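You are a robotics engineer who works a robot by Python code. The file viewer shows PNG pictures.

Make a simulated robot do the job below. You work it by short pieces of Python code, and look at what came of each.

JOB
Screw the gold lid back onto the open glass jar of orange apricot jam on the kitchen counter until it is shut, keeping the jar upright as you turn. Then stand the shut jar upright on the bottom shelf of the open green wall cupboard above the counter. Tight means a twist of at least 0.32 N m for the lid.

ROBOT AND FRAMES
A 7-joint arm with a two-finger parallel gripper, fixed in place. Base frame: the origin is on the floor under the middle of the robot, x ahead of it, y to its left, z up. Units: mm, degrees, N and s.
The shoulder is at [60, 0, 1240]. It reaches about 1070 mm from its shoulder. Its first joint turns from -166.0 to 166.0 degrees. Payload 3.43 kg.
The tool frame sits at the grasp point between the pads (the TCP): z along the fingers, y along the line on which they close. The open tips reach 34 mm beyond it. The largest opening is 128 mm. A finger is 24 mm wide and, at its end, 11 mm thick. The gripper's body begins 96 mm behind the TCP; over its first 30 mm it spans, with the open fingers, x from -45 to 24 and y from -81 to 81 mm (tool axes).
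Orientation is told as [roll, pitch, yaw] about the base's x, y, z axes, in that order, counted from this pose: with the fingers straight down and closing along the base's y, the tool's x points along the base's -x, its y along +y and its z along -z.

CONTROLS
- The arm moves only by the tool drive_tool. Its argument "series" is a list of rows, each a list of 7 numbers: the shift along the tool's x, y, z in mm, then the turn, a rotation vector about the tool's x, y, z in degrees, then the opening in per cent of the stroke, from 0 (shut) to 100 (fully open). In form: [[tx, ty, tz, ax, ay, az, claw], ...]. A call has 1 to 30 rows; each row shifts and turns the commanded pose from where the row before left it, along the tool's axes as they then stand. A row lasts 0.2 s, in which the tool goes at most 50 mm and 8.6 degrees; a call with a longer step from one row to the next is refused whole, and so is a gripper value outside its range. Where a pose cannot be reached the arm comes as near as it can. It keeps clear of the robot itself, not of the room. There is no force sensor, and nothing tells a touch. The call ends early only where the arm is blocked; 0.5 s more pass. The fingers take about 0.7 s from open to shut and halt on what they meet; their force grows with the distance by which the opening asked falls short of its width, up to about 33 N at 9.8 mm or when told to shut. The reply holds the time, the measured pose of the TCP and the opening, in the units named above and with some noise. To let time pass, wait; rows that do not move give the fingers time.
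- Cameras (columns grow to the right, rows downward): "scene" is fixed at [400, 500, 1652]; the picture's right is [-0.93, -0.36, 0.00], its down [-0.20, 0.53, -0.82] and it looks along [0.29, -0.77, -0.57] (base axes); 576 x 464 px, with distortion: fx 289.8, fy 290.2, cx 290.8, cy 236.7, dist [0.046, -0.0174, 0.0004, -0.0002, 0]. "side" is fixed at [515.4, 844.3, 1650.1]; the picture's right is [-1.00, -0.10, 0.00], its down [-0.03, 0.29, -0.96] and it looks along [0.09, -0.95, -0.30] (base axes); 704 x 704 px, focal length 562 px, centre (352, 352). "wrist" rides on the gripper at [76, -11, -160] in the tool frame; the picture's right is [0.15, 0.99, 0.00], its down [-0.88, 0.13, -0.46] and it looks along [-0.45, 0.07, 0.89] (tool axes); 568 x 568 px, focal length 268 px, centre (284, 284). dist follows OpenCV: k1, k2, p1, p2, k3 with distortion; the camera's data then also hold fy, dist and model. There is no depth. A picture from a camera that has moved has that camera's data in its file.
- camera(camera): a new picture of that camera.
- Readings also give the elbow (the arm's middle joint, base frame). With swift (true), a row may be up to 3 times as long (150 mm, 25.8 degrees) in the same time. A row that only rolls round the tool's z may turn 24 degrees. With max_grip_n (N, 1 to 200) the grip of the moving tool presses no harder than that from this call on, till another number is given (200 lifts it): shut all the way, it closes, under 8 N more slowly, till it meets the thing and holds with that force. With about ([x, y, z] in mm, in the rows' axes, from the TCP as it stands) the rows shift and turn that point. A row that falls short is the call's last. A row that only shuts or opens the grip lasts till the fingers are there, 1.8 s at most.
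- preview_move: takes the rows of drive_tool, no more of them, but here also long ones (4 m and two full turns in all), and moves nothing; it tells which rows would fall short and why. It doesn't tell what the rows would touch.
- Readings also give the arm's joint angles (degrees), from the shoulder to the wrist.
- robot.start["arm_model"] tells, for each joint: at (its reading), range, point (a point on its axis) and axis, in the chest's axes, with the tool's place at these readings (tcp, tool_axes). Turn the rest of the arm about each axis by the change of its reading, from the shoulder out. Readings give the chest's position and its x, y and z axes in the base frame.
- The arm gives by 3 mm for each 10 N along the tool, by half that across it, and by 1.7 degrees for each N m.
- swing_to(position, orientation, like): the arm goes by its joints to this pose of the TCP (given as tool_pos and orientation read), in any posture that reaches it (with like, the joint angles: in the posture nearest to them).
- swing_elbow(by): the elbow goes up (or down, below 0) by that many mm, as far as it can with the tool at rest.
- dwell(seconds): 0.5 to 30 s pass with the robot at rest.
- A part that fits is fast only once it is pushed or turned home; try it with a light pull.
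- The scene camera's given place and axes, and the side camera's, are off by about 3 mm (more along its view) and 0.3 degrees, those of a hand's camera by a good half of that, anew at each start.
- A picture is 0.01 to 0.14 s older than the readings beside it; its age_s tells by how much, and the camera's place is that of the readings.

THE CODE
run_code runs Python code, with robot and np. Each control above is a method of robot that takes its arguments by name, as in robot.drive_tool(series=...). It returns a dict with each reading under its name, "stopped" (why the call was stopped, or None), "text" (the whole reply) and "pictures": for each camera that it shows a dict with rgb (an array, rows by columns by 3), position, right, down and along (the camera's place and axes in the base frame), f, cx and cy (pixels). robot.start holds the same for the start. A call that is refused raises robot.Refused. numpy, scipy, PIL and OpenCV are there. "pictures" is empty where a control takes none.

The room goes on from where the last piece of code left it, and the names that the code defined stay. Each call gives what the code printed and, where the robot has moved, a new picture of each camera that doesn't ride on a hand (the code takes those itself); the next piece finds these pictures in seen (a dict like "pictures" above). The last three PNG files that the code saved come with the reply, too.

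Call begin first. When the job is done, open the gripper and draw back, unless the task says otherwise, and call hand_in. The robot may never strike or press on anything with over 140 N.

Request:
begin()

```text
The code runs in /workdir/runs/start0.
t: 0.0
tool_pos: [221.9, -11.1, 872.4]
orientation: [2.4, -77.0, -2.0]
gripper_width: 128.1
joint angles: [0.1, -77.7, 0.0, 145.9, -0.3, 8.3, 0.0]
elbow: [-360.9, -1.3, 1106.1]
chest position: [47.8, -17.7, 1242.8]
chest axes: [[1.0, 0.0057, 0.0077], [-0.0058, 0.9999, 0.0143], [-0.0076, -0.0144, 0.9999]]
at 0 s; pictures: scene, side
```

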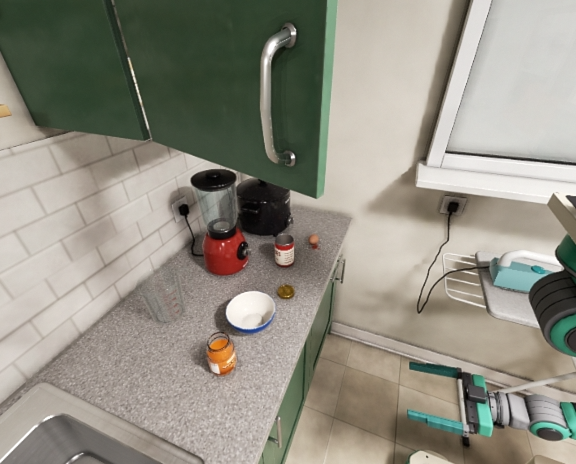

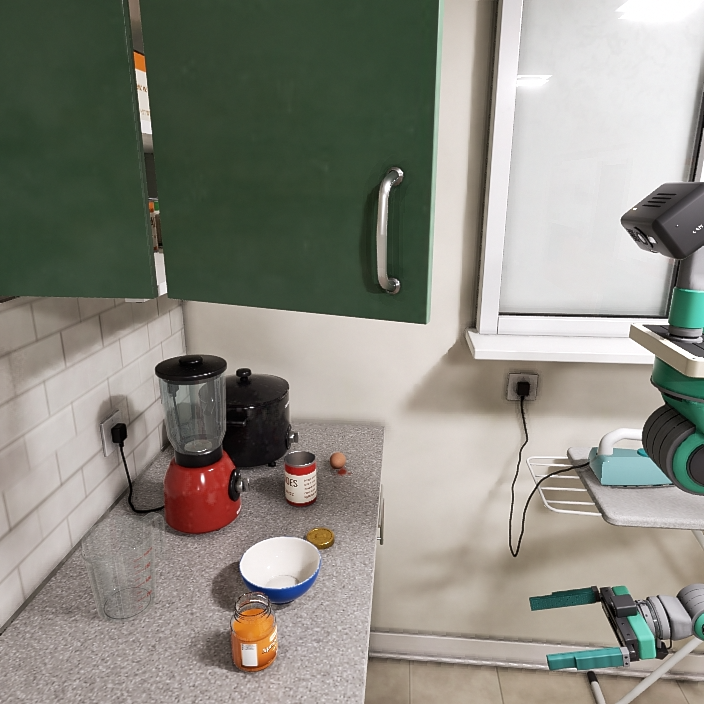

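```python
import numpy as np, cv2, json
from PIL import Image
s=robot.start
for k,v in s.items():
    if k!='pictures': print(k,':',v)
for k,p in s['pictures'].items():
    print(k,{a:b for a,b in p.items() if a!='rgb'})
r=robot.camera(camera='wrist')
print(r['text'])
p=r['pictures']['wrist']
print({a:b for a,b in p.items() if a!='rgb'})
Image.fromarray(p['rgb']).save('w0.png')
Image.fromarray(s['pictures']['side']['rgb'][330:704,60:434]).resize((1122,1122),Image.LANCZOS).save('s0.png')
Image.fromarray(s['pictures']['scene']['rgb'][160:400,120:360]).resize((960,960),Image.LANCZOS).save('s1.png')
```

```text
stopped : None
text : t: 0.0
tool_pos: [221.9, -11.1, 872.4]
orientation: [2.4, -77.0, -2.0]
gripper_width: 128.1
joint angles: [0.1, -77.7, 0.0, 145.9, -0.3, 8.3, 0.0]
elbow: [-360.9, -1.3, 1106.1]
chest position: [47.8, -17.7, 1242.8]
chest axes: [[1.0, 0.0057, 0.0077], [-0.0058, 0.9999, 0.0143], [-0.0076, -0.0144, 0.9999]]
t : 0.0
tool_pos : [221.9, -11.1, 872.4]
orientation : [2.4, -77.0, -2.0]
gripper_width : 128.1
joint angles : [0.1, -77.7, 0.0, 145.9, -0.3, 8.3, 0.0]
elbow : [-360.9, -1.3, 1106.1]
chest position : [47.8, -17.7, 1242.8]
chest axes : [[1.0, 0.0057, 0.0077], [-0.0058, 0.9999, 0.0143], [-0.0076, -0.0144, 0.9999]]
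arm_model : {'at': [0.14, -77.66, -0.01, 145.86, -0.33, 8.31, 0.01], 'range': [[-164.0, 164.0], [-84.0, 124.0], [-147.0, 147.0], [2.0, 147.0], [-164.0, 164.0], [-115.0, 115.0], [-172.0, 172.0]], 'point': [[10.3, 19.1, 96.5], [9.5, 17.7, -3.5], [-118.1, 17.6, -30.4], [-407.4, 16.9, -132.8], [-308.6, 15.4, -217.0], [-66.0, 13.5, -316.2], [1.9, 13.1, -333.0]], 'axis': [[-0.0077, -0.0143, -0.9999], [-0.0024, -0.9999, 0.0143], [-0.9785, -0.0006, -0.2062], [-0.0023, -0.9999, 0.0142], [0.9256, -0.0075, -0.3784], [-0.0002, -0.9998, 0.0195], [0.9706, -0.0049, -0.2408]], 'slides': [False, False, False, False, False, False, False], 'tcp': [177.6, 12.2, -376.6], 'tool_axes': [[-0.2408, -0.0186, -0.9704], [0.0002, 0.9998, -0.0192], [0.9706, -0.0049, -0.2408]]}
scene {'position': array([ 400.,  500., 1652.]), 'right': array([-0.9339, -0.3574,  0.    ]), 'down': array([-0.2032,  0.531 , -0.8226]), 'along': array([ 0.294 , -0.7683, -0.5686]), 'f': 289.8, 'cx': 290.8, 'cy': 236.7, 'fy': 290.2, 'dist': array([ 0.046 , -0.0174,  0.0004, -0.0002,  0.    ]), 'model': 'radial', 'age_s': 0.08}
wrist {'position': array([ 50.1, -23.8, 834.9]), 'right': array([-0.0395,  0.9901, -0.1341]), 'down': array([-0.2452,  0.1205,  0.962 ]), 'along': array([0.9687, 0.0709, 0.238 ]), 'f': 268.0, 'cx': 284.0, 'cy': 284.0, 'age_s': 0.041}
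side {'position': array([ 515.4,  844.3, 1650.1]), 'right': array([-0.9953, -0.0973,  0.    ]), 'down': array([-0.0287,  0.294 , -0.9554]), 'along': array([ 0.0929, -0.9508, -0.2954]), 'f': 561.8, 'cx': 352.0, 'cy': 352.0, 'age_s': 0.114}
taken
{'position': array([ 50.1, -23.8, 834.9]), 'right': array([-0.0395,  0.9901, -0.1341]), 'down': array([-0.2452,  0.1205,  0.962 ]), 'along': array([0.9687, 0.0709, 0.238 ]), 'f': 268.0, 'cx': 284.0, 'cy': 284.0, 'age_s': 0.041}
at 0 s; pictures: w0.png, s0.png, s1.png
```

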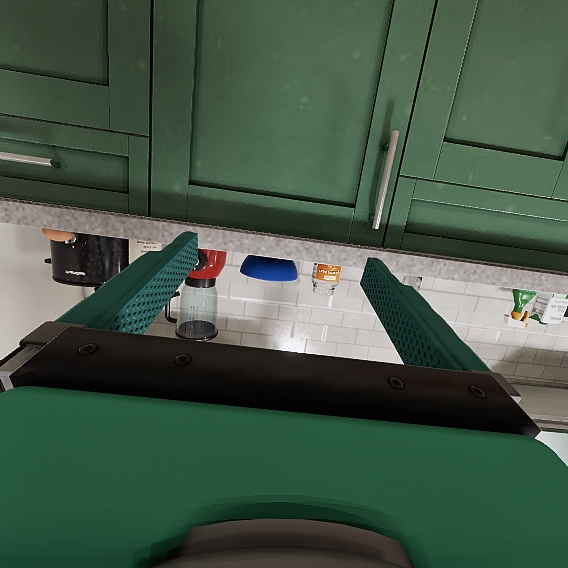

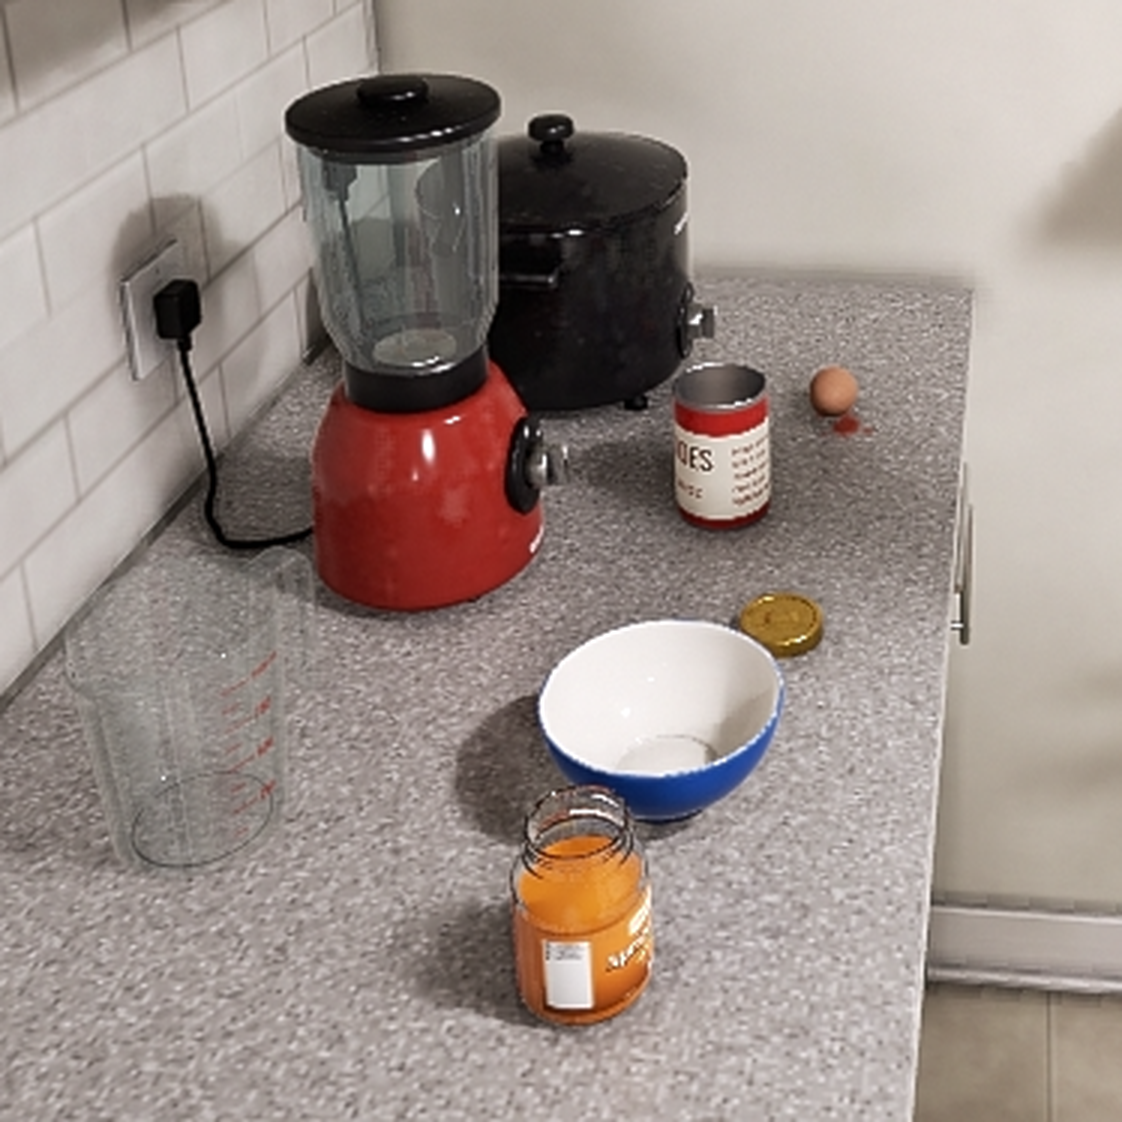

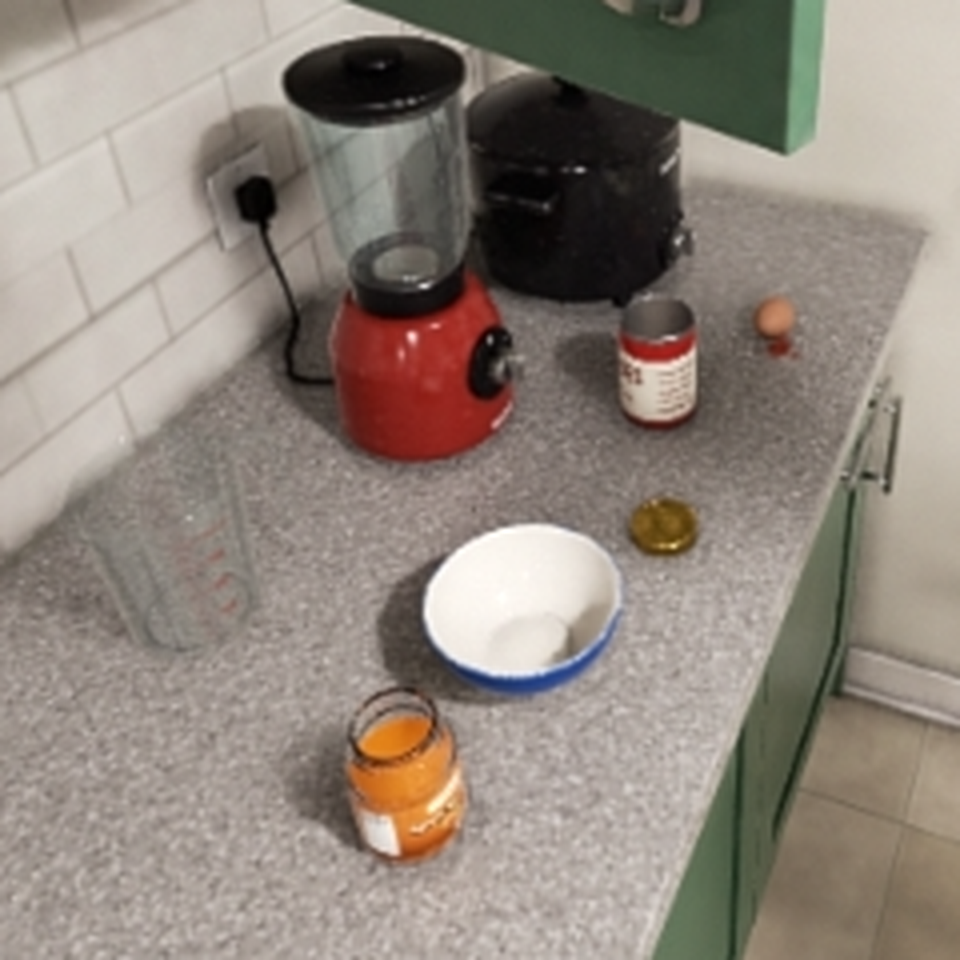

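```python
from scipy.spatial.transform import Rotation as Rot
from scipy.optimize import least_squares
np.set_printoptions(precision=1,suppress=True)
R0=np.array([[-1,0,0],[0,1,0],[0,0,-1.]])
def o2R(o): return Rot.from_euler('xyz',o,degrees=True).as_matrix()@R0
def R2o(R): return Rot.from_matrix(R@R0.T).as_euler('xyz',degrees=True)
def ray(p,u,v):
    K=np.array([[p['f'],0,p['cx']],[0,p.get('fy',p['f']),p['cy']],[0,0,1.]])
    if 'dist' in p and p['dist'] is not None:
        x,y=cv2.undistortPoints(np.array([[[u,v]]],float),K,np.array(p['dist'],float))[0,0]
    else: x,y=(u-p['cx'])/p['f'],(v-p['cy'])/p.get('fy',p['f'])
    d=p['along']+x*p['right']+y*p['down']
    return np.array(p['position'],float),d/np.linalg.norm(d)
def proj(p,X):
    X=np.atleast_2d(np.array(X,float))-p['position']
    z=X@p['along'];x=X@p['right']/z;y=X@p['down']/z
    if 'dist' in p and p['dist'] is not None:
        k1,k2,p1,p2,k3=p['dist'];r2=x*x+y*y;c=1+k1*r2+k2*r2**2+k3*r2**3
        x,y=x*c+2*p1*x*y+p2*(r2+2*x*x),y*c+p1*(r2+2*y*y)+2*p2*x*y
    return np.stack([p['cx']+p['f']*x,p['cy']+p.get('fy',p['f'])*y],1)
def tri(*obs):
    A=np.zeros((3,3));b=np.zeros(3);rs=[]
    for p,u,v in obs:
        o,d=ray(p,u,v);M=np.eye(3)-np.outer(d,d);A+=M;b+=M@o;rs.append((o,M))
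    X=np.linalg.solve(A,b)
    return X,[round(float(np.linalg.norm(M@(X-o))),1) for o,M in rs]
def onz(p,u,v,z):
    o,d=ray(p,u,v);return o+d*(z-o[2])/d[2]
def onax(p,u,v,ax,z):
    o,d=ray(p,u,v);return o+d*(z-o[ax])/d[ax]
S=s['pictures']['scene'];D=s['pictures']['side'];W0=p
print(o2R(s['orientation']).round(3)*100)
print('lid',tri((S,120+664/4,160+521/4),(D,60+781/3,330+617/3)))
print('jar mouth',tri((S,120+394/4,160+726/4),(D,60+579/3,330+820/3)))
print('jar mouth',tri((S,120+394/4,160+726/4),(D,60+579/3,330+820/3),(W0,324,293)))
print('egg',tri((S,120+773/4,160+317/4),(D,60+833/3,330+391/3)))
print('bowl rim c',tri((S,120+523/4,160+600/4),(D,60+661/3,330+697/3)))
print('can top',tri((S,120+658/4,160+318/4),(D,60+721/3,330+386/3)))
print('blender top',tri((S,120+373/4,160+60/4),(D,60+393/3,330+88/3)))
print('counter corner',tri((S,120+928/4,160+232/4),(D,60+973/3,330+291/3)))
print('door corner',tri((S,317,197),(D,426,323)))
print('door hinge corner',tri((S,152,140),(D,167,298)))
print('door handle lo',tri((S,288,158),(D,393,286)))
print('door handle hi',tri((S,288,35),(D,396,177)))
```

```text
[[-22.5  -0.6  97.4]
 [  0.8 100.    0.8]
 [-97.4   0.9 -22.5]]
lid (array([ 682.7, -186.2,  910.7]), [2.7, 2.7])
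jar mouth (array([ 740.4,  132.8, 1007.1]), [2.3, 2.3])
jar mouth (array([ 737.6,  137.3, 1013.8]), [2.8, 2.8, 1.5])
egg (array([ 684.6, -515.2,  916.1]), [3.7, 3.7])
bowl rim c (array([731.2, -19.1, 967.1]), [3.0, 3.0])
can top (array([ 755.5, -354.9, 1002.3]), [3.2, 3.2])
blender top (array([ 965.9, -256.7, 1276.7]), [5.0, 5.0])
counter corner (array([ 569.6, -822.2,  878.5]), [4.6, 4.6])
door corner (array([ 489.8,  170.7, 1480.4]), [0.5, 0.5])
door hinge corner (array([ 873.2,   43.6, 1477.1]), [0.9, 0.9])
door handle lo (array([ 531.5,  166.3, 1524.9]), [0.1, 0.1])
door handle hi (array([ 530.8,  166. , 1650.8]), [0.7, 0.7])
at 0 s; pictures: none, as the robot has not moved
```

```python
AM=s['arm_model']
CP=np.array(s['chest position']);CA=np.array(s['chest axes']).T
def fk(q,full=False):
    R=np.eye(3);t=np.zeros(3);pts=[]
    for i in range(7):
        a=np.array(AM['axis'][i]);a/=np.linalg.norm(a);p0=np.array(AM['point'][i])
        pts.append(CP+CA@(R@p0+t))
        Ri=Rot.from_rotvec(a*np.radians(q[i]-AM['at'][i])).as_matrix()
        t=R@(p0-Ri@p0)+t;R=R@Ri
    P=CP+CA@(R@np.array(AM['tcp'])+t);Rt=CA@R@np.array(AM['tool_axes']).T
    return (P,Rt,np.array(pts)) if full else (P,Rt)
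print(fk(s['joint angles'],True))
cur=dict(s)
def upd(r):
    global cur
    cur=r;return r
def st(r=None):
    r=r or cur
    print('t',r.get('t'),'pos',r['tool_pos'],'ori',r['orientation'],'w',r['gripper_width'],'q',r['joint angles'],'elbow',r['elbow'],'stopped',r.get('stopped'))
def pose(r=None):
    r=r or cur
    return np.array(r['tool_pos'],float),o2R(r['orientation'])
def mkrows(P0,Ra,P1,Rb,claw,step=30,ang=6,n=None):
    rv=Rot.from_matrix(Ra.T@Rb).as_rotvec()
    if n is None: n=int(max(1,np.ceil(np.linalg.norm(P1-P0)/step),np.ceil(np.degrees(np.linalg.norm(rv))/ang)))
    rows=[];R=Ra
    for i in range(n):
        d=R.T@(P1-P0)/n
        rows.append([float(x) for x in (*d,*np.degrees(rv/n),claw)])
        R=R@Rot.from_rotvec(rv/n).as_matrix()
    return rows
def prev(P,o,claw=100):
    P0,Ra=pose();Rb=o2R(o) if np.ndim(o)==1 else o
    r=robot.preview_move(series=mkrows(P0,Ra,np.array(P,float),Rb,claw,step=50,ang=8.5))
    print(r['text']);return r
r=prev([480,-60,1120],[0,-25,0])
print(r.keys())
```

```text
(array([228.1,   1. , 868. ]), array([[-0.2, -0. ,  1. ],
       [-0. ,  1. ,  0. ],
       [-1. , -0. , -0.2]]), array([[  57.3,    0.1, 1339.6],
       [  57.2,    0.1, 1239.6],
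       [ -70.2,   -0.4, 1211.8],
       [-358.8,   -1.5, 1107.4],
       [-259.3,   -1.2, 1024. ],
       [ -16. ,   -0.1,  926.6],
       [  52.1,    0.1,  910.3]]))
would fall short: row 1, 2, 3, 4, 5, 6, 7, 8 (row 1: joint 4 at its end (1 is at the shoulder); short by 42.0 mm and 6.0 degrees; another posture of the arm reaches the last pose)
dict_keys(['stopped', 'text', 'would fall short', 'pictures'])
at 0 s; pictures: scene, side
```

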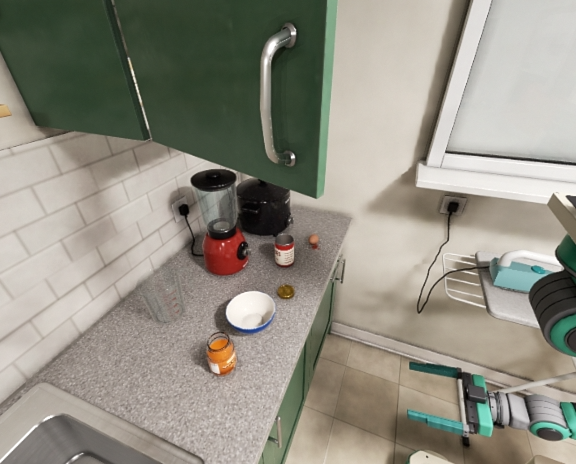

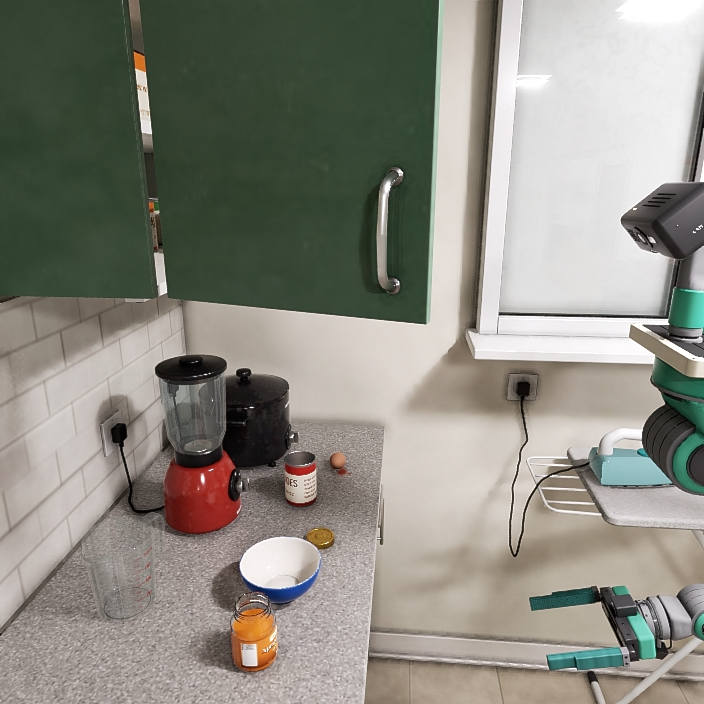

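```python
RNG=np.array(AM['range'])
def ik(P,R,q0,w=0.02):
    q0=np.array(q0,float)
    def f(q):
        p,r=fk(q)
        return np.r_[p-P,np.degrees(Rot.from_matrix(r@R.T).as_rotvec())*5,w*(q-q0)]
    sol=least_squares(f,np.clip(q0,RNG[:,0]+1,RNG[:,1]-1),bounds=(RNG[:,0],RNG[:,1]))
    return sol.x,np.linalg.norm(sol.fun[:6])
rng=np.random.default_rng(0)
def sols(P,o,n=25):
    out=[]
    R=o2R(o) if np.ndim(o)==1 else o
    for i in range(n):
        q,e=ik(np.array(P,float),R,rng.uniform(RNG[:,0],RNG[:,1])*0.7)
        if e<2:
            m=np.min(np.minimum(q-RNG[:,0],RNG[:,1]-q))
            out.append((m,q,fk(q,True)[2][3]))
    out.sort(key=lambda x:-x[0])
    for m,q,e in out[:10]: print(round(m),q,e)
    return out
print('jar');a=sols([738,135,1020],[0,0,0])
print('lid');a=sols([683,-186,935],[0,0,0])
print('look');a=sols([520,-60,1120],[0,-25,0])
```

```text
jar
27 [  24.8   95.7  -93.5   76.5  -83.7   88.  -128.3] [ 467.8 -142.6 1280.2]
23 [  24.3  100.5 -100.4   76.5  102.8  -82.6   50.8] [ 465.2 -137.3 1311.9]
14 [ -42.7  110.3  115.6   76.5 -117.   -71.8  -24.4] [ 384.4  255.7 1374.2]
13 [ -45.5   83.4   76.1   76.6  -80.1 -101.8  -28.9] [ 387.1  283.1 1199.1]
0 [ 139.5  -71.9 -122.4   76.6  -62.3 -115.   -24.2] [ 397.3  248.7 1125.2]
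0 [ 134.3  -84.  -102.9   76.6  -81.  -101.1  -29. ] [ 386.7  284.2 1203.3]
0 [ -40.5   71.9   57.6   76.5  -62.3 -115.   -24.2] [ 397.3  248.6 1125.2]
0 [  18.7   71.9  -57.6   76.5   62.3 -115.    46.6] [ 466.4  -99.9 1125.1]
0 [  18.7   71.9  -57.6   76.5   62.3 -115.    46.6] [ 466.4  -99.9 1125.1]
0 [  18.7   71.9  -57.6   76.5   62.3 -115.    46.6] [ 466.4  -99.9 1125.1]
lid
31 [-22.6  92.8 100.7  86.2  86.4  79.6 117.3] [ 472.9  132.6 1253.4]
30 [  56.1   94.2 -102.4   86.2   95.1  -78.    29.4] [ 334.2 -336.5 1262.7]
28 [  55.7   95.9 -104.5   86.2   97.1  -76.    29.2] [ 335.9 -334.1 1274.2]
21 [-23.3  79.7  85.   86.2 -79.3 -94.2 -61.8] [ 465.8  134.4 1165.3]
18 [ 56.8  77.5 -82.3  86.2  76.9 -96.6  28.1] [ 325.8 -332.2 1150.5]
17 [-22.8  76.   80.5  86.2 -75.2 -98.3 -60.9] [ 462.2  129.4 1140.8]
14 [  56.1   73.6  -77.5   86.2   72.5 -100.9   27. ] [ 326.  -324.3 1125.3]
10 [ -21.2   69.8   72.6   86.2  -68.  -104.9  -58.6] [ 454.8  115.7 1101.4]
10 [-21.2  69.8  72.5  86.2 112.1 105.  121.4] [ 454.7  115.4 1101. ]
8 [  54.3   68.   -70.    86.2   65.6 -107.    24.6] [ 327.9 -307.7 1089.5]
look
10 [-53.   98.5  75.7 137.2 -81.4 -91.1 -84.5] [ 344.7  319.9 1314.1]
10 [ 73.4 101.3 -77.1 137.2  84.1 -80.1  67.4] [ 218.5 -394.4 1333.8]
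10 [-53.9 102.4  77.7 137.2 -82.5 -86.7 -85.1] [ 336.4  319.8 1341.5]
7 [  64.6   77.   -62.8  137.2   76.3 -108.2   62.6] [ 275.2 -369.6 1160.1]
6 [-56.3 117.8  85.3 137.2  93.4  69.7  93.2] [ 301.5  297.7 1445.2]
4 [  63.2   74.4  -60.8  137.2   75.2 -111.3   61.7] [ 282.1 -361.1 1142.1]
0 [-56.7 123.8  88.3 137.2  91.8  63.1  92.9] [ 287.4  280.6 1482.3]
0 [ 134.8  -77.7 -116.8  137.2  -73.7 -115.   -79.1] [ 383.3  280.5 1164.8]
0 [-112.1  -84.   112.5  137.2   78.9  -99.9   64.5] [ 257.4 -386.7 1209.6]
0 [ -45.2   77.7   63.2  137.2  -73.7 -115.   -79.1] [ 383.2  280.5 1164.8]
at 0 s; pictures: none, as the robot has not moved
```

```python
def drive(rows,**kw):
    out=None
    for i in range(0,len(rows),30):
        out=upd(robot.drive_tool(series=rows[i:i+30],**kw))
        if out['stopped']: print('STOPPED',out['text']);break
    return out
def go(P,o=None,claw=100,step=30,ang=6,**kw):
    P0,Ra=pose()
    Rb=Ra if o is None else (o2R(o) if np.ndim(o)==1 else o)
    r=drive(mkrows(P0,Ra,np.array(P,float),Rb,claw,step,ang),**kw);st();return r
def prevpath(wps,claw=100):
    P0,Ra=pose();rows=[]
    for P,o in wps:
        Rb=o2R(o) if np.ndim(o)==1 else o
        rows+=mkrows(P0,Ra,np.array(P,float),Rb,claw,step=60,ang=15);P0,Ra=np.array(P,float),Rb
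    r=robot.preview_move(series=rows);print(len(rows),r['text']);return r
def wpic(name=None,scale=2,flip=False):
    r=robot.camera(camera='wrist');p=r['pictures']['wrist']
    if name:
        im=Image.fromarray(p['rgb']).resize((568*scale,568*scale),Image.LANCZOS)
        im.save(name)
    return p
print(onax(D,622,220,1,0),onax(D,632,328,1,100))
prevpath([([440,-40,880],[0,-80,0]),([560,-120,1080],[0,-90,0]),([620,-150,1300],[0,-110,0])])
```

```text
[ 215.6    0.  1594. ] [ 219.7  100.  1462.8]
13 every row is in reach
at 0 s; pictures: scene, side
```

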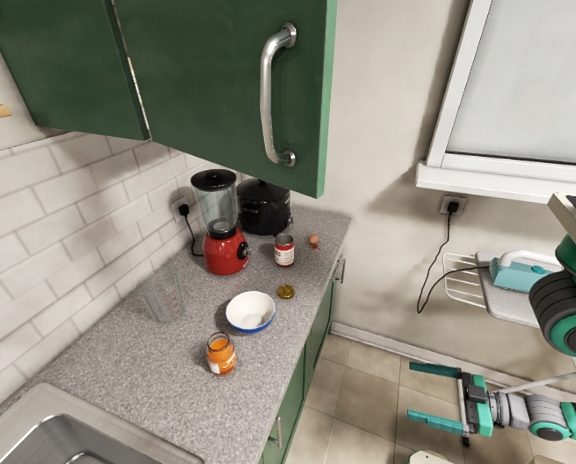

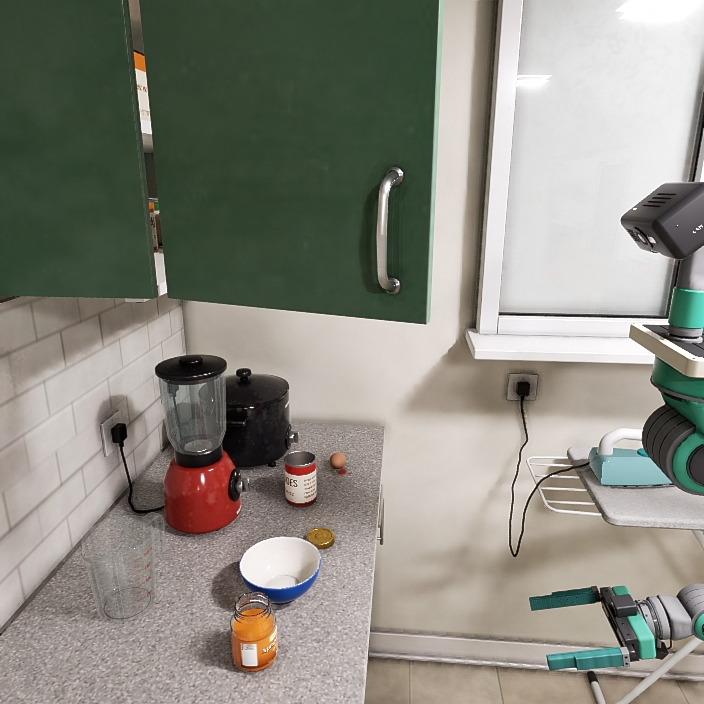

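```python
go([430,-40,890],[0,-80,0])
go([550,-120,1090],[0,-90,0])
W1=wpic('w1.png')
go([620,-150,1290],[0,-110,0])
W2=wpic('w2.png')
print(fk(cur['joint angles'])[0],R2o(fk(cur['joint angles'])[1]),cur['chest position'],cur['chest axes'])
```

```text
t 2.8 pos [442.3, -30.5, 883.5] ori [-3.7, -79.7, 3.5] w 128.1 q [-3.4, -39.1, 4.4, 142.1, 0.0, -24.0, 1.2] elbow [-182.2, -17.1, 875.8] stopped None
t 3.8 pos [477.2, -60.8, 950.8] ori [-3.9, -82.9, 4.0] w 128.1 q [-10.5, -31.7, 15.7, 146.3, 7.1, -32.9, 0.5] elbow [-128.2, -47.3, 850.5] stopped None
t 4.5 pos [482.2, -62.6, 958.3] ori [-5.4, -84.1, 5.5] w 128.1 q [-11.0, -31.0, 16.5, 146.2, 7.7, -32.3, 0.1] elbow [-124.2, -46.8, 848.9] stopped None
[486.3 -46.2 952. ] [-12.4 -83.5  12.8] [49.5, -18.6, 1244.2] [[1.0, -0.0002, 0.0076], [0.0, 0.9999, 0.0144], [-0.0076, -0.0143, 0.9999]]
at 4 s; pictures: scene, side, w1.png, w2.png
```

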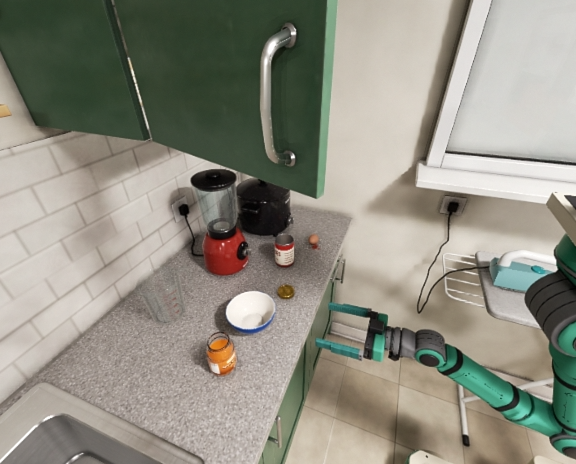

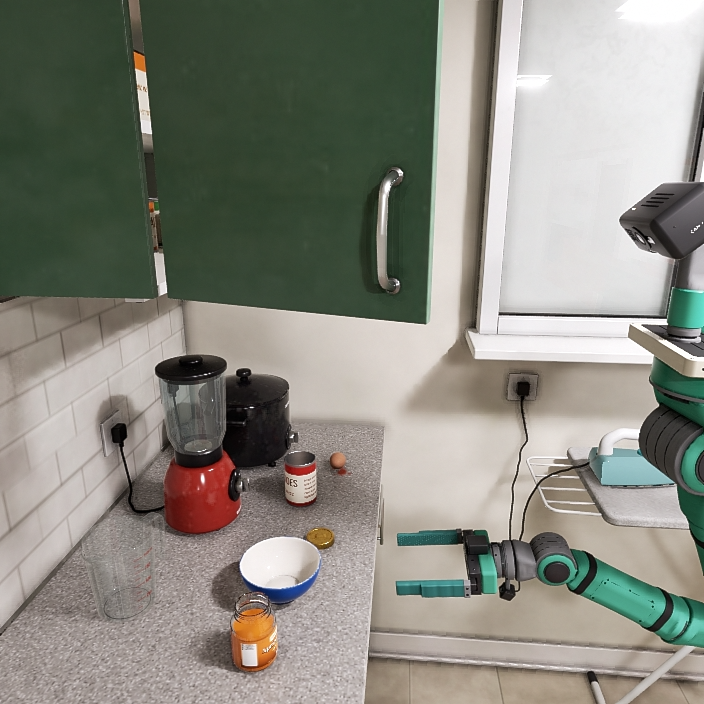

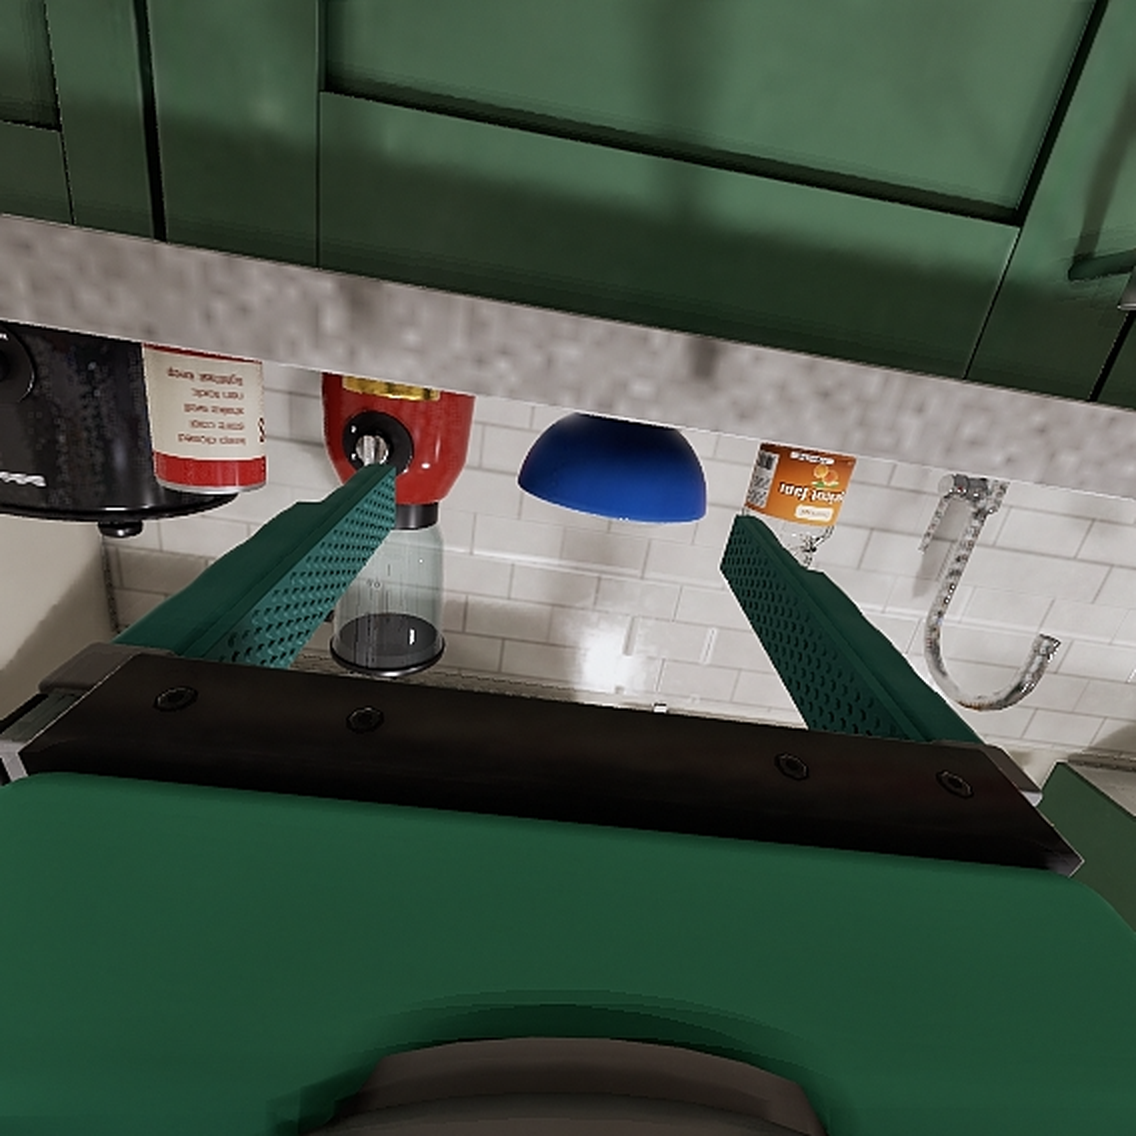

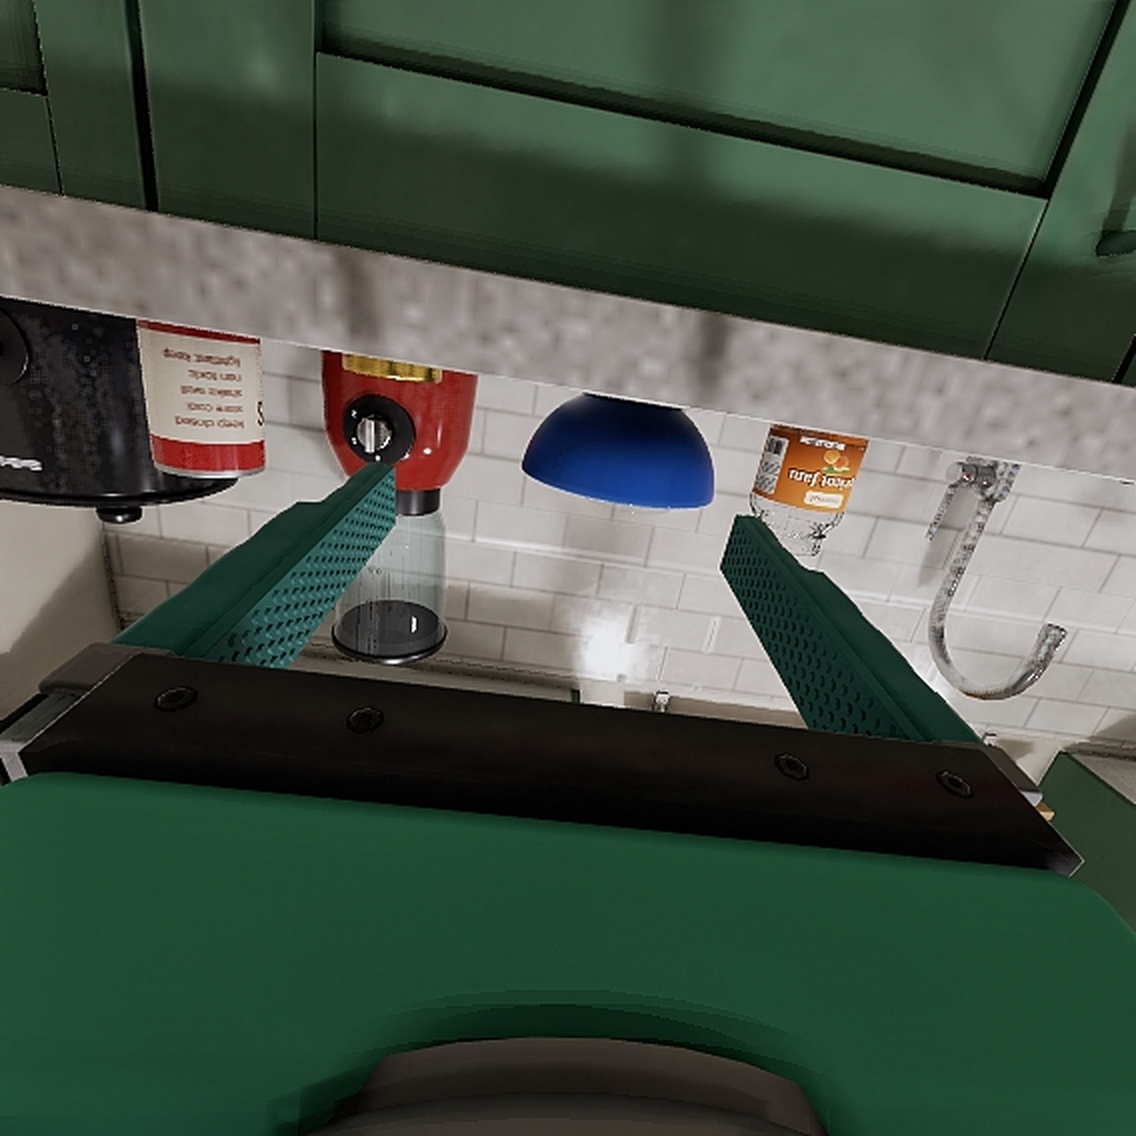

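```python
print(cur['text']);print({k:v for k,v in cur.items() if k not in('text','pictures')})
print(fk(cur['joint angles'],True))
P,R=pose()
print(R.round(3)*100)
for pp in (seen['side'],seen['scene']):
    print(proj(pp,[P+R@np.array([0,64+5,34]),P+R@np.array([0,-64-5,34])]))
    Pm,Rm=fk(cur['joint angles'])
    print(proj(pp,[Pm+Rm@np.array([0,64+5,34]),Pm+Rm@np.array([0,-64-5,34])]))
Image.fromarray(seen['side']['rgb'][500:640,370:580]).resize((1260,840),Image.LANCZOS).save('s0.png')
```

```text
t: 4.5
tool_pos: [482.2, -62.6, 958.3]
orientation: [-5.4, -84.1, 5.5]
gripper_width: 128.1
joint angles: [-11.0, -31.0, 16.5, 146.2, 7.7, -32.3, 0.1]
elbow: [-124.2, -46.8, 848.9]
out of reach, approached as far as the arm can: row 1 (row 1: joint 4 at its end (1 is at the shoulder); short by 21.0 mm and 1.0 degrees)
joints allow a turn about the tool's z of: [280.0, -280.0]
chest position: [49.5, -18.6, 1244.2]
chest axes: [[1.0, -0.0002, 0.0076], [0.0, 0.9999, 0.0144], [-0.0076, -0.0143, 0.9999]]
{'stopped': None, 't': 4.5, 'tool_pos': [482.2, -62.6, 958.3], 'orientation': [-5.4, -84.1, 5.5], 'gripper_width': 128.1, 'joint angles': [-11.0, -31.0, 16.5, 146.2, 7.7, -32.3, 0.1], 'elbow': [-124.2, -46.8, 848.9], 'out of reach, approached as far as the arm can': 'row 1 (row 1: joint 4 at its end (1 is at the shoulder); short by 21.0 mm and 1.0 degrees)', "joints allow a turn about the tool's z of": [280.0, -280.0], 'chest position': [49.5, -18.6, 1244.2], 'chest axes': [[1.0, -0.0002, 0.0076], [0.0, 0.9999, 0.0144], [-0.0076, -0.0143, 0.9999]]}
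(array([486.3, -46.2, 952. ]), array([[-0.1, -0. ,  1. ],
       [-0. ,  1. ,  0. ],
       [-1. , -0. , -0.1]]), array([[  57.3,    0.1, 1339.6],
       [  57.2,    0.1, 1239.6],
       [  -8.6,  -13.1, 1127.8],
       [-127.3,  -48.5,  847. ],
       [   1.2,  -52.5,  865. ],
       [ 236.8,  -47.5,  979.7],
       [ 306.4,  -47.1,  972. ]]))
[[-10.2  -0.2  99.5]
 [ -1.  100.    0.1]
 [-99.5  -1.  -10.2]]
[[397.4 586.6]
 [398.7 538.8]]
[[395.1 596.5]
 [396.2 546.1]]
[[315.3 340.7]
 [328.  304.8]]
[[312.2 346.9]
 [325.1 309.4]]
at 4 s; pictures: s0.png
```

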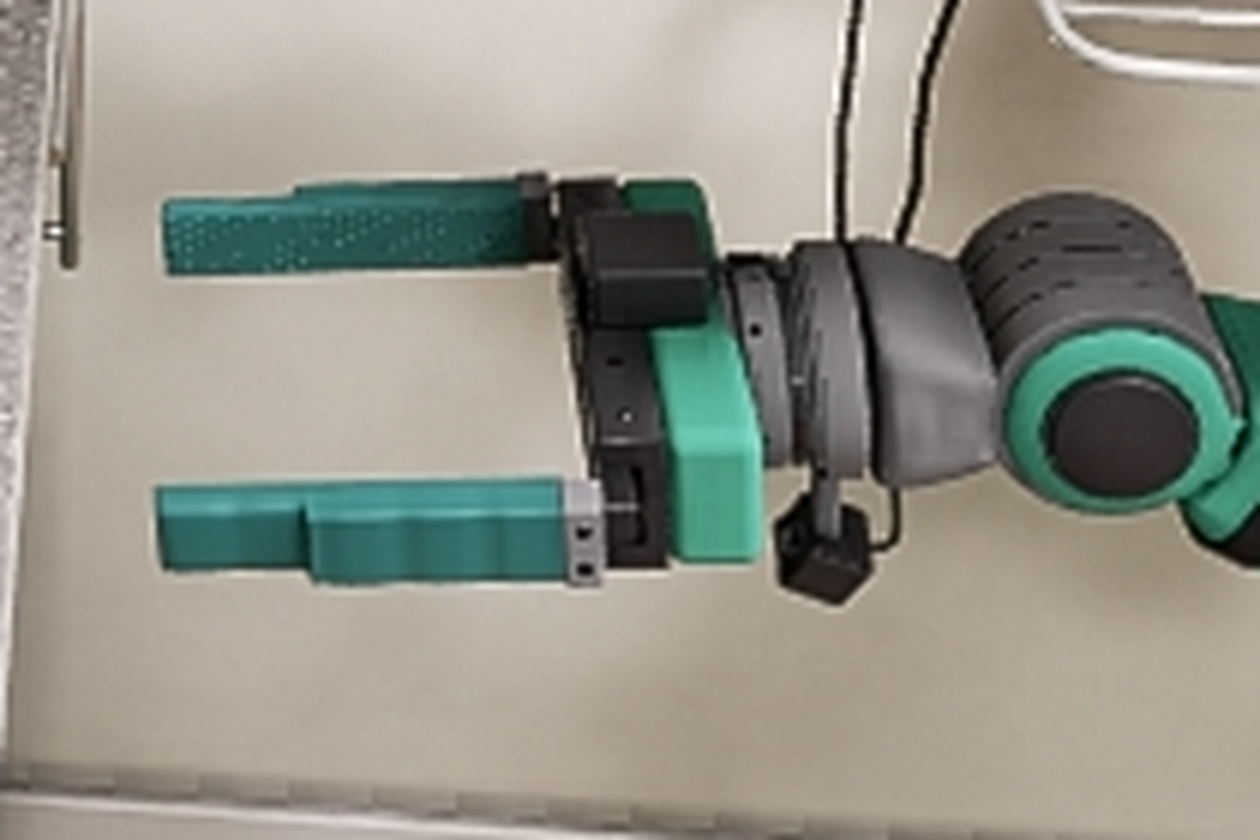

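```python
STD={'stopped','t','tool_pos','orientation','gripper_width','joint angles','elbow','chest position','chest axes','text','pictures',"joints allow a turn about the tool's z of"}
def st(r=None):
    r=r or cur
    print('t',r.get('t'),'pos',r['tool_pos'],'ori',r['orientation'],'w',r['gripper_width'],'q',r['joint angles'],'elbow',r['elbow'],'stopped',r.get('stopped'),{k:v for k,v in r.items() if k not in STD},r.get("joints allow a turn about the tool's z of"))
def ok(r=None):
    r=r or cur
    return not r.get('stopped') and not any(k.startswith('out of reach') for k in r)
def drive(rows,**kw):
    out=None
    for i in range(0,len(rows),30):
        out=upd(robot.drive_tool(series=rows[i:i+30],**kw))
        if not ok(out): print('NOT OK',out['text']);break
    return out
go([590,-130,1060],[0,-85,0])
if ok():
    W1=wpic('w1.png')
    go([640,-170,1290],[0,-105,0])
    W2=wpic('w2.png')
```

```text
t 6.1 pos [586.9, -130.4, 1060.1] ori [-2.9, -84.9, 2.7] w 128.1 q [-20.0, -1.5, 41.4, 142.1, 25.0, -59.1, -15.6] elbow [88.5, -21.5, 804.8] stopped None {} [180.0, -150.0]
t 8.9 pos [642.9, -172.4, 1289.3] ori [178.8, -75.1, -178.9] w 128.1 q [-10.5, 32.0, 40.1, 136.5, 30.4, -68.9, -27.7] elbow [317.0, 21.9, 888.9] stopped None {} [290.0, -310.0]
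at 9 s; pictures: scene, side, w1.png, w2.png
```

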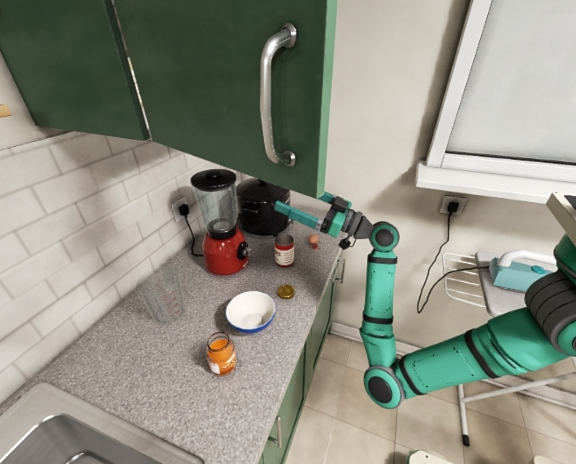

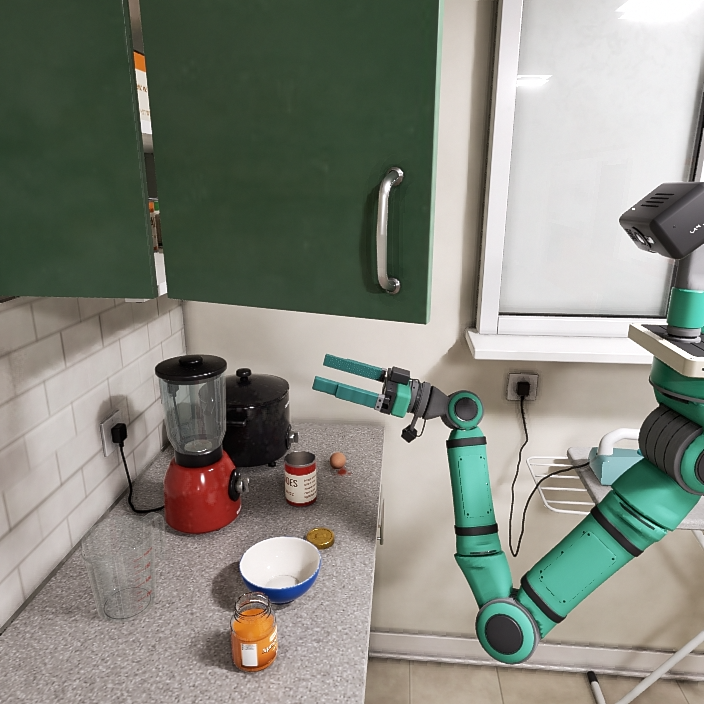

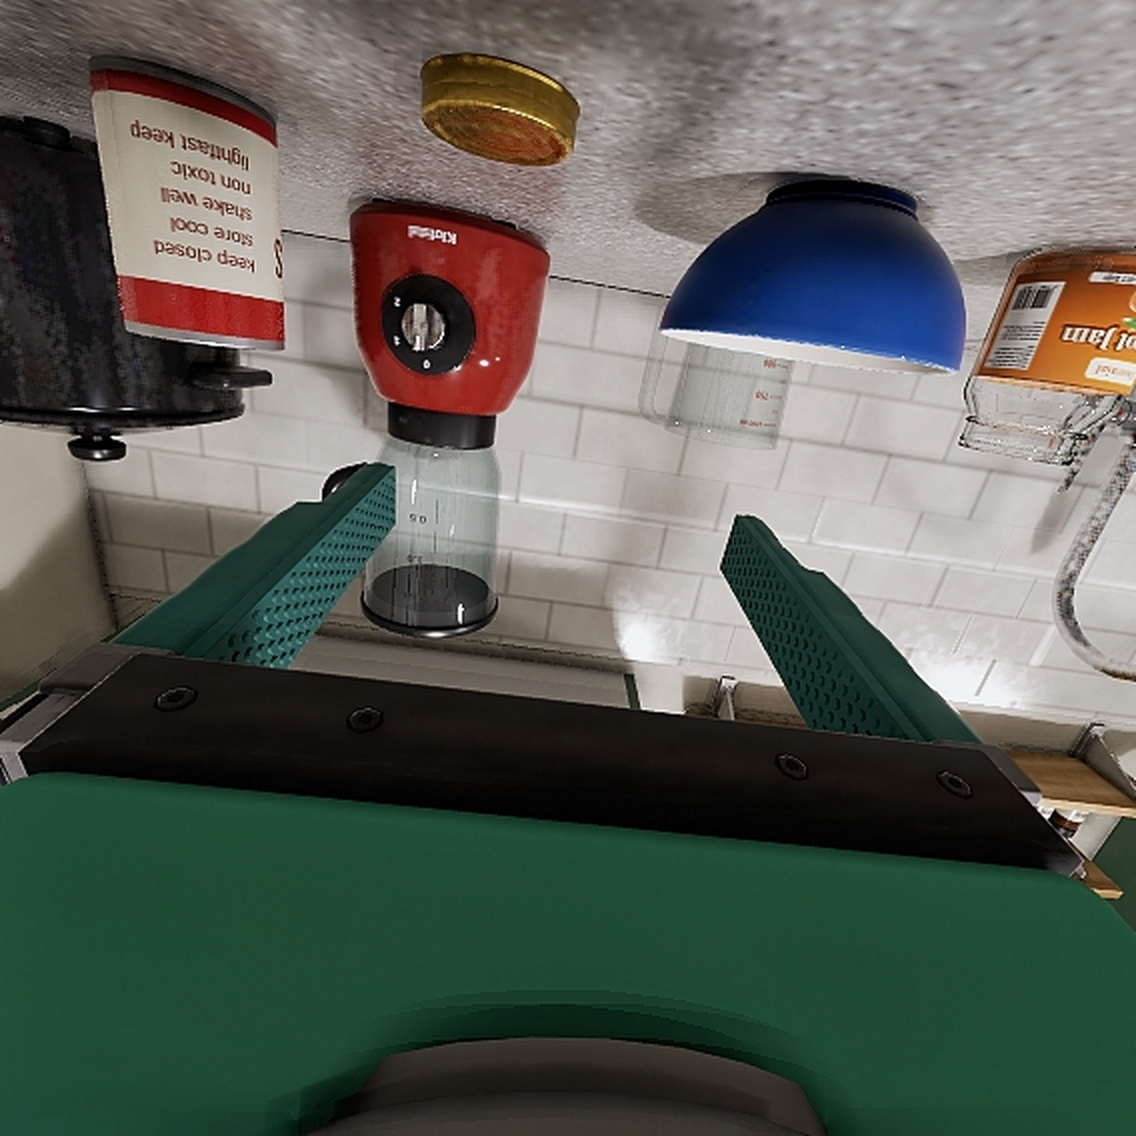

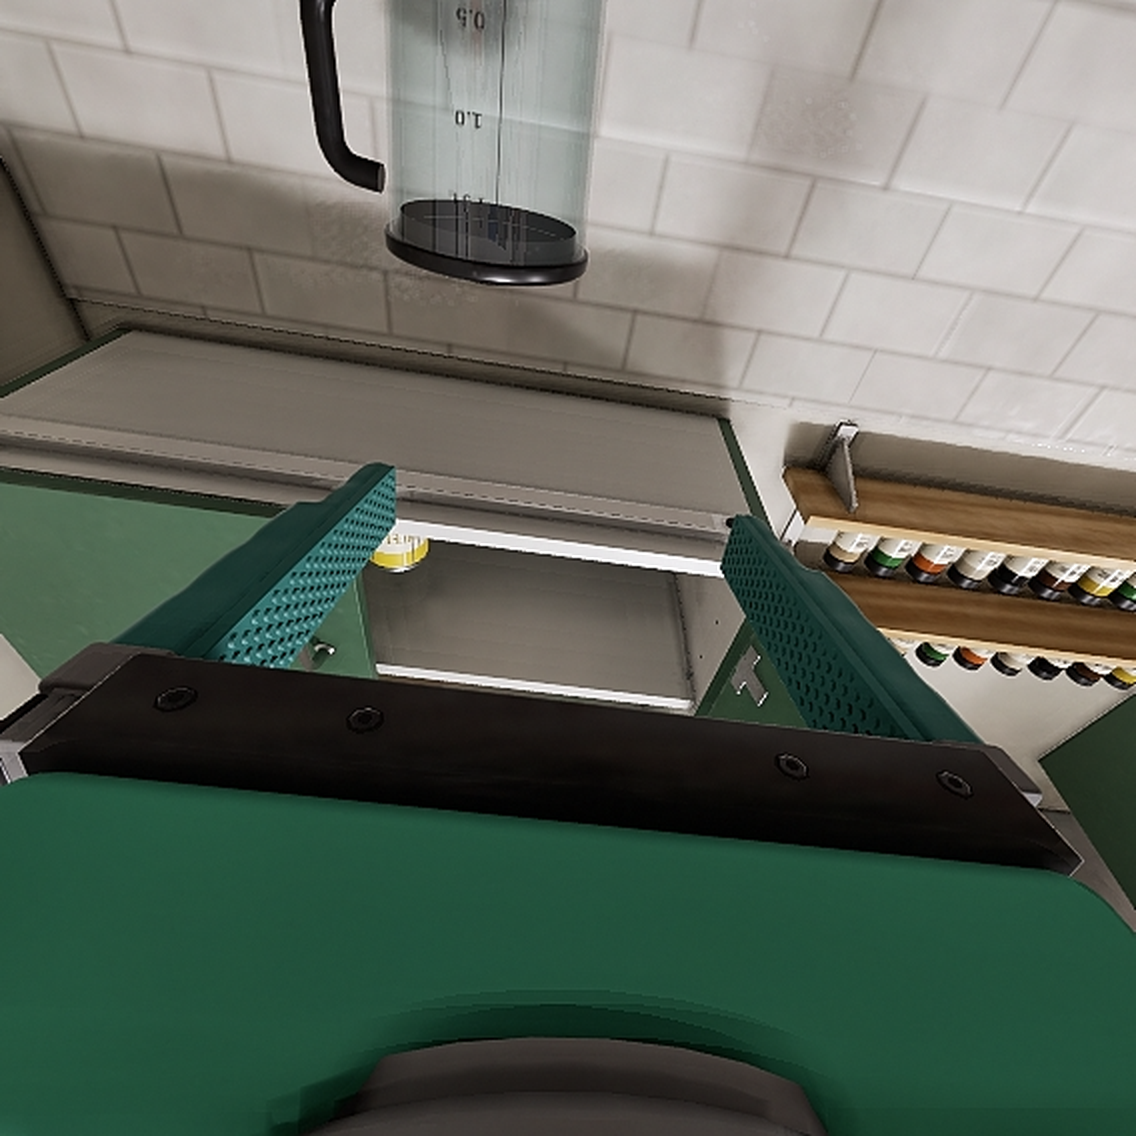

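```python
def Rax(zdir,xhint):
    z=np.array(zdir,float);z/=np.linalg.norm(z);x=np.array(xhint,float);x-=z*(x@z);x/=np.linalg.norm(x)
    return np.stack([x,np.cross(z,x),z],1)
def fwd(pitch_up=0,yaw=0):
    a,b=np.radians(pitch_up),np.radians(yaw)
    return Rax([np.cos(a)*np.cos(b),np.cos(a)*np.sin(b),np.sin(a)],[0,0,1])
drive([[0,0,0,0,0,15,100]]*12);st()
if ok():
    go([680,-170,1560],fwd(10))
    W3=wpic('w1.png')
```

```text
t 11.8 pos [640.9, -171.7, 1288.5] ori [-178.1, 74.6, 2.0] w 128.1 q [-37.6, 77.4, 86.8, 136.5, 22.8, -94.8, 102.8] elbow [419.2, 227.2, 1147.2] stopped None {} [110.0, -360.0]
t 14.3 pos [682.3, -169.4, 1558.4] ori [177.2, 80.2, -3.1] w 128.1 q [-30.3, 96.8, 53.2, 117.9, -14.5, -91.1, 117.4] elbow [444.6, 188.3, 1314.9] stopped None {} [60.0, -360.0]
at 14 s; pictures: scene, side, w1.png
```

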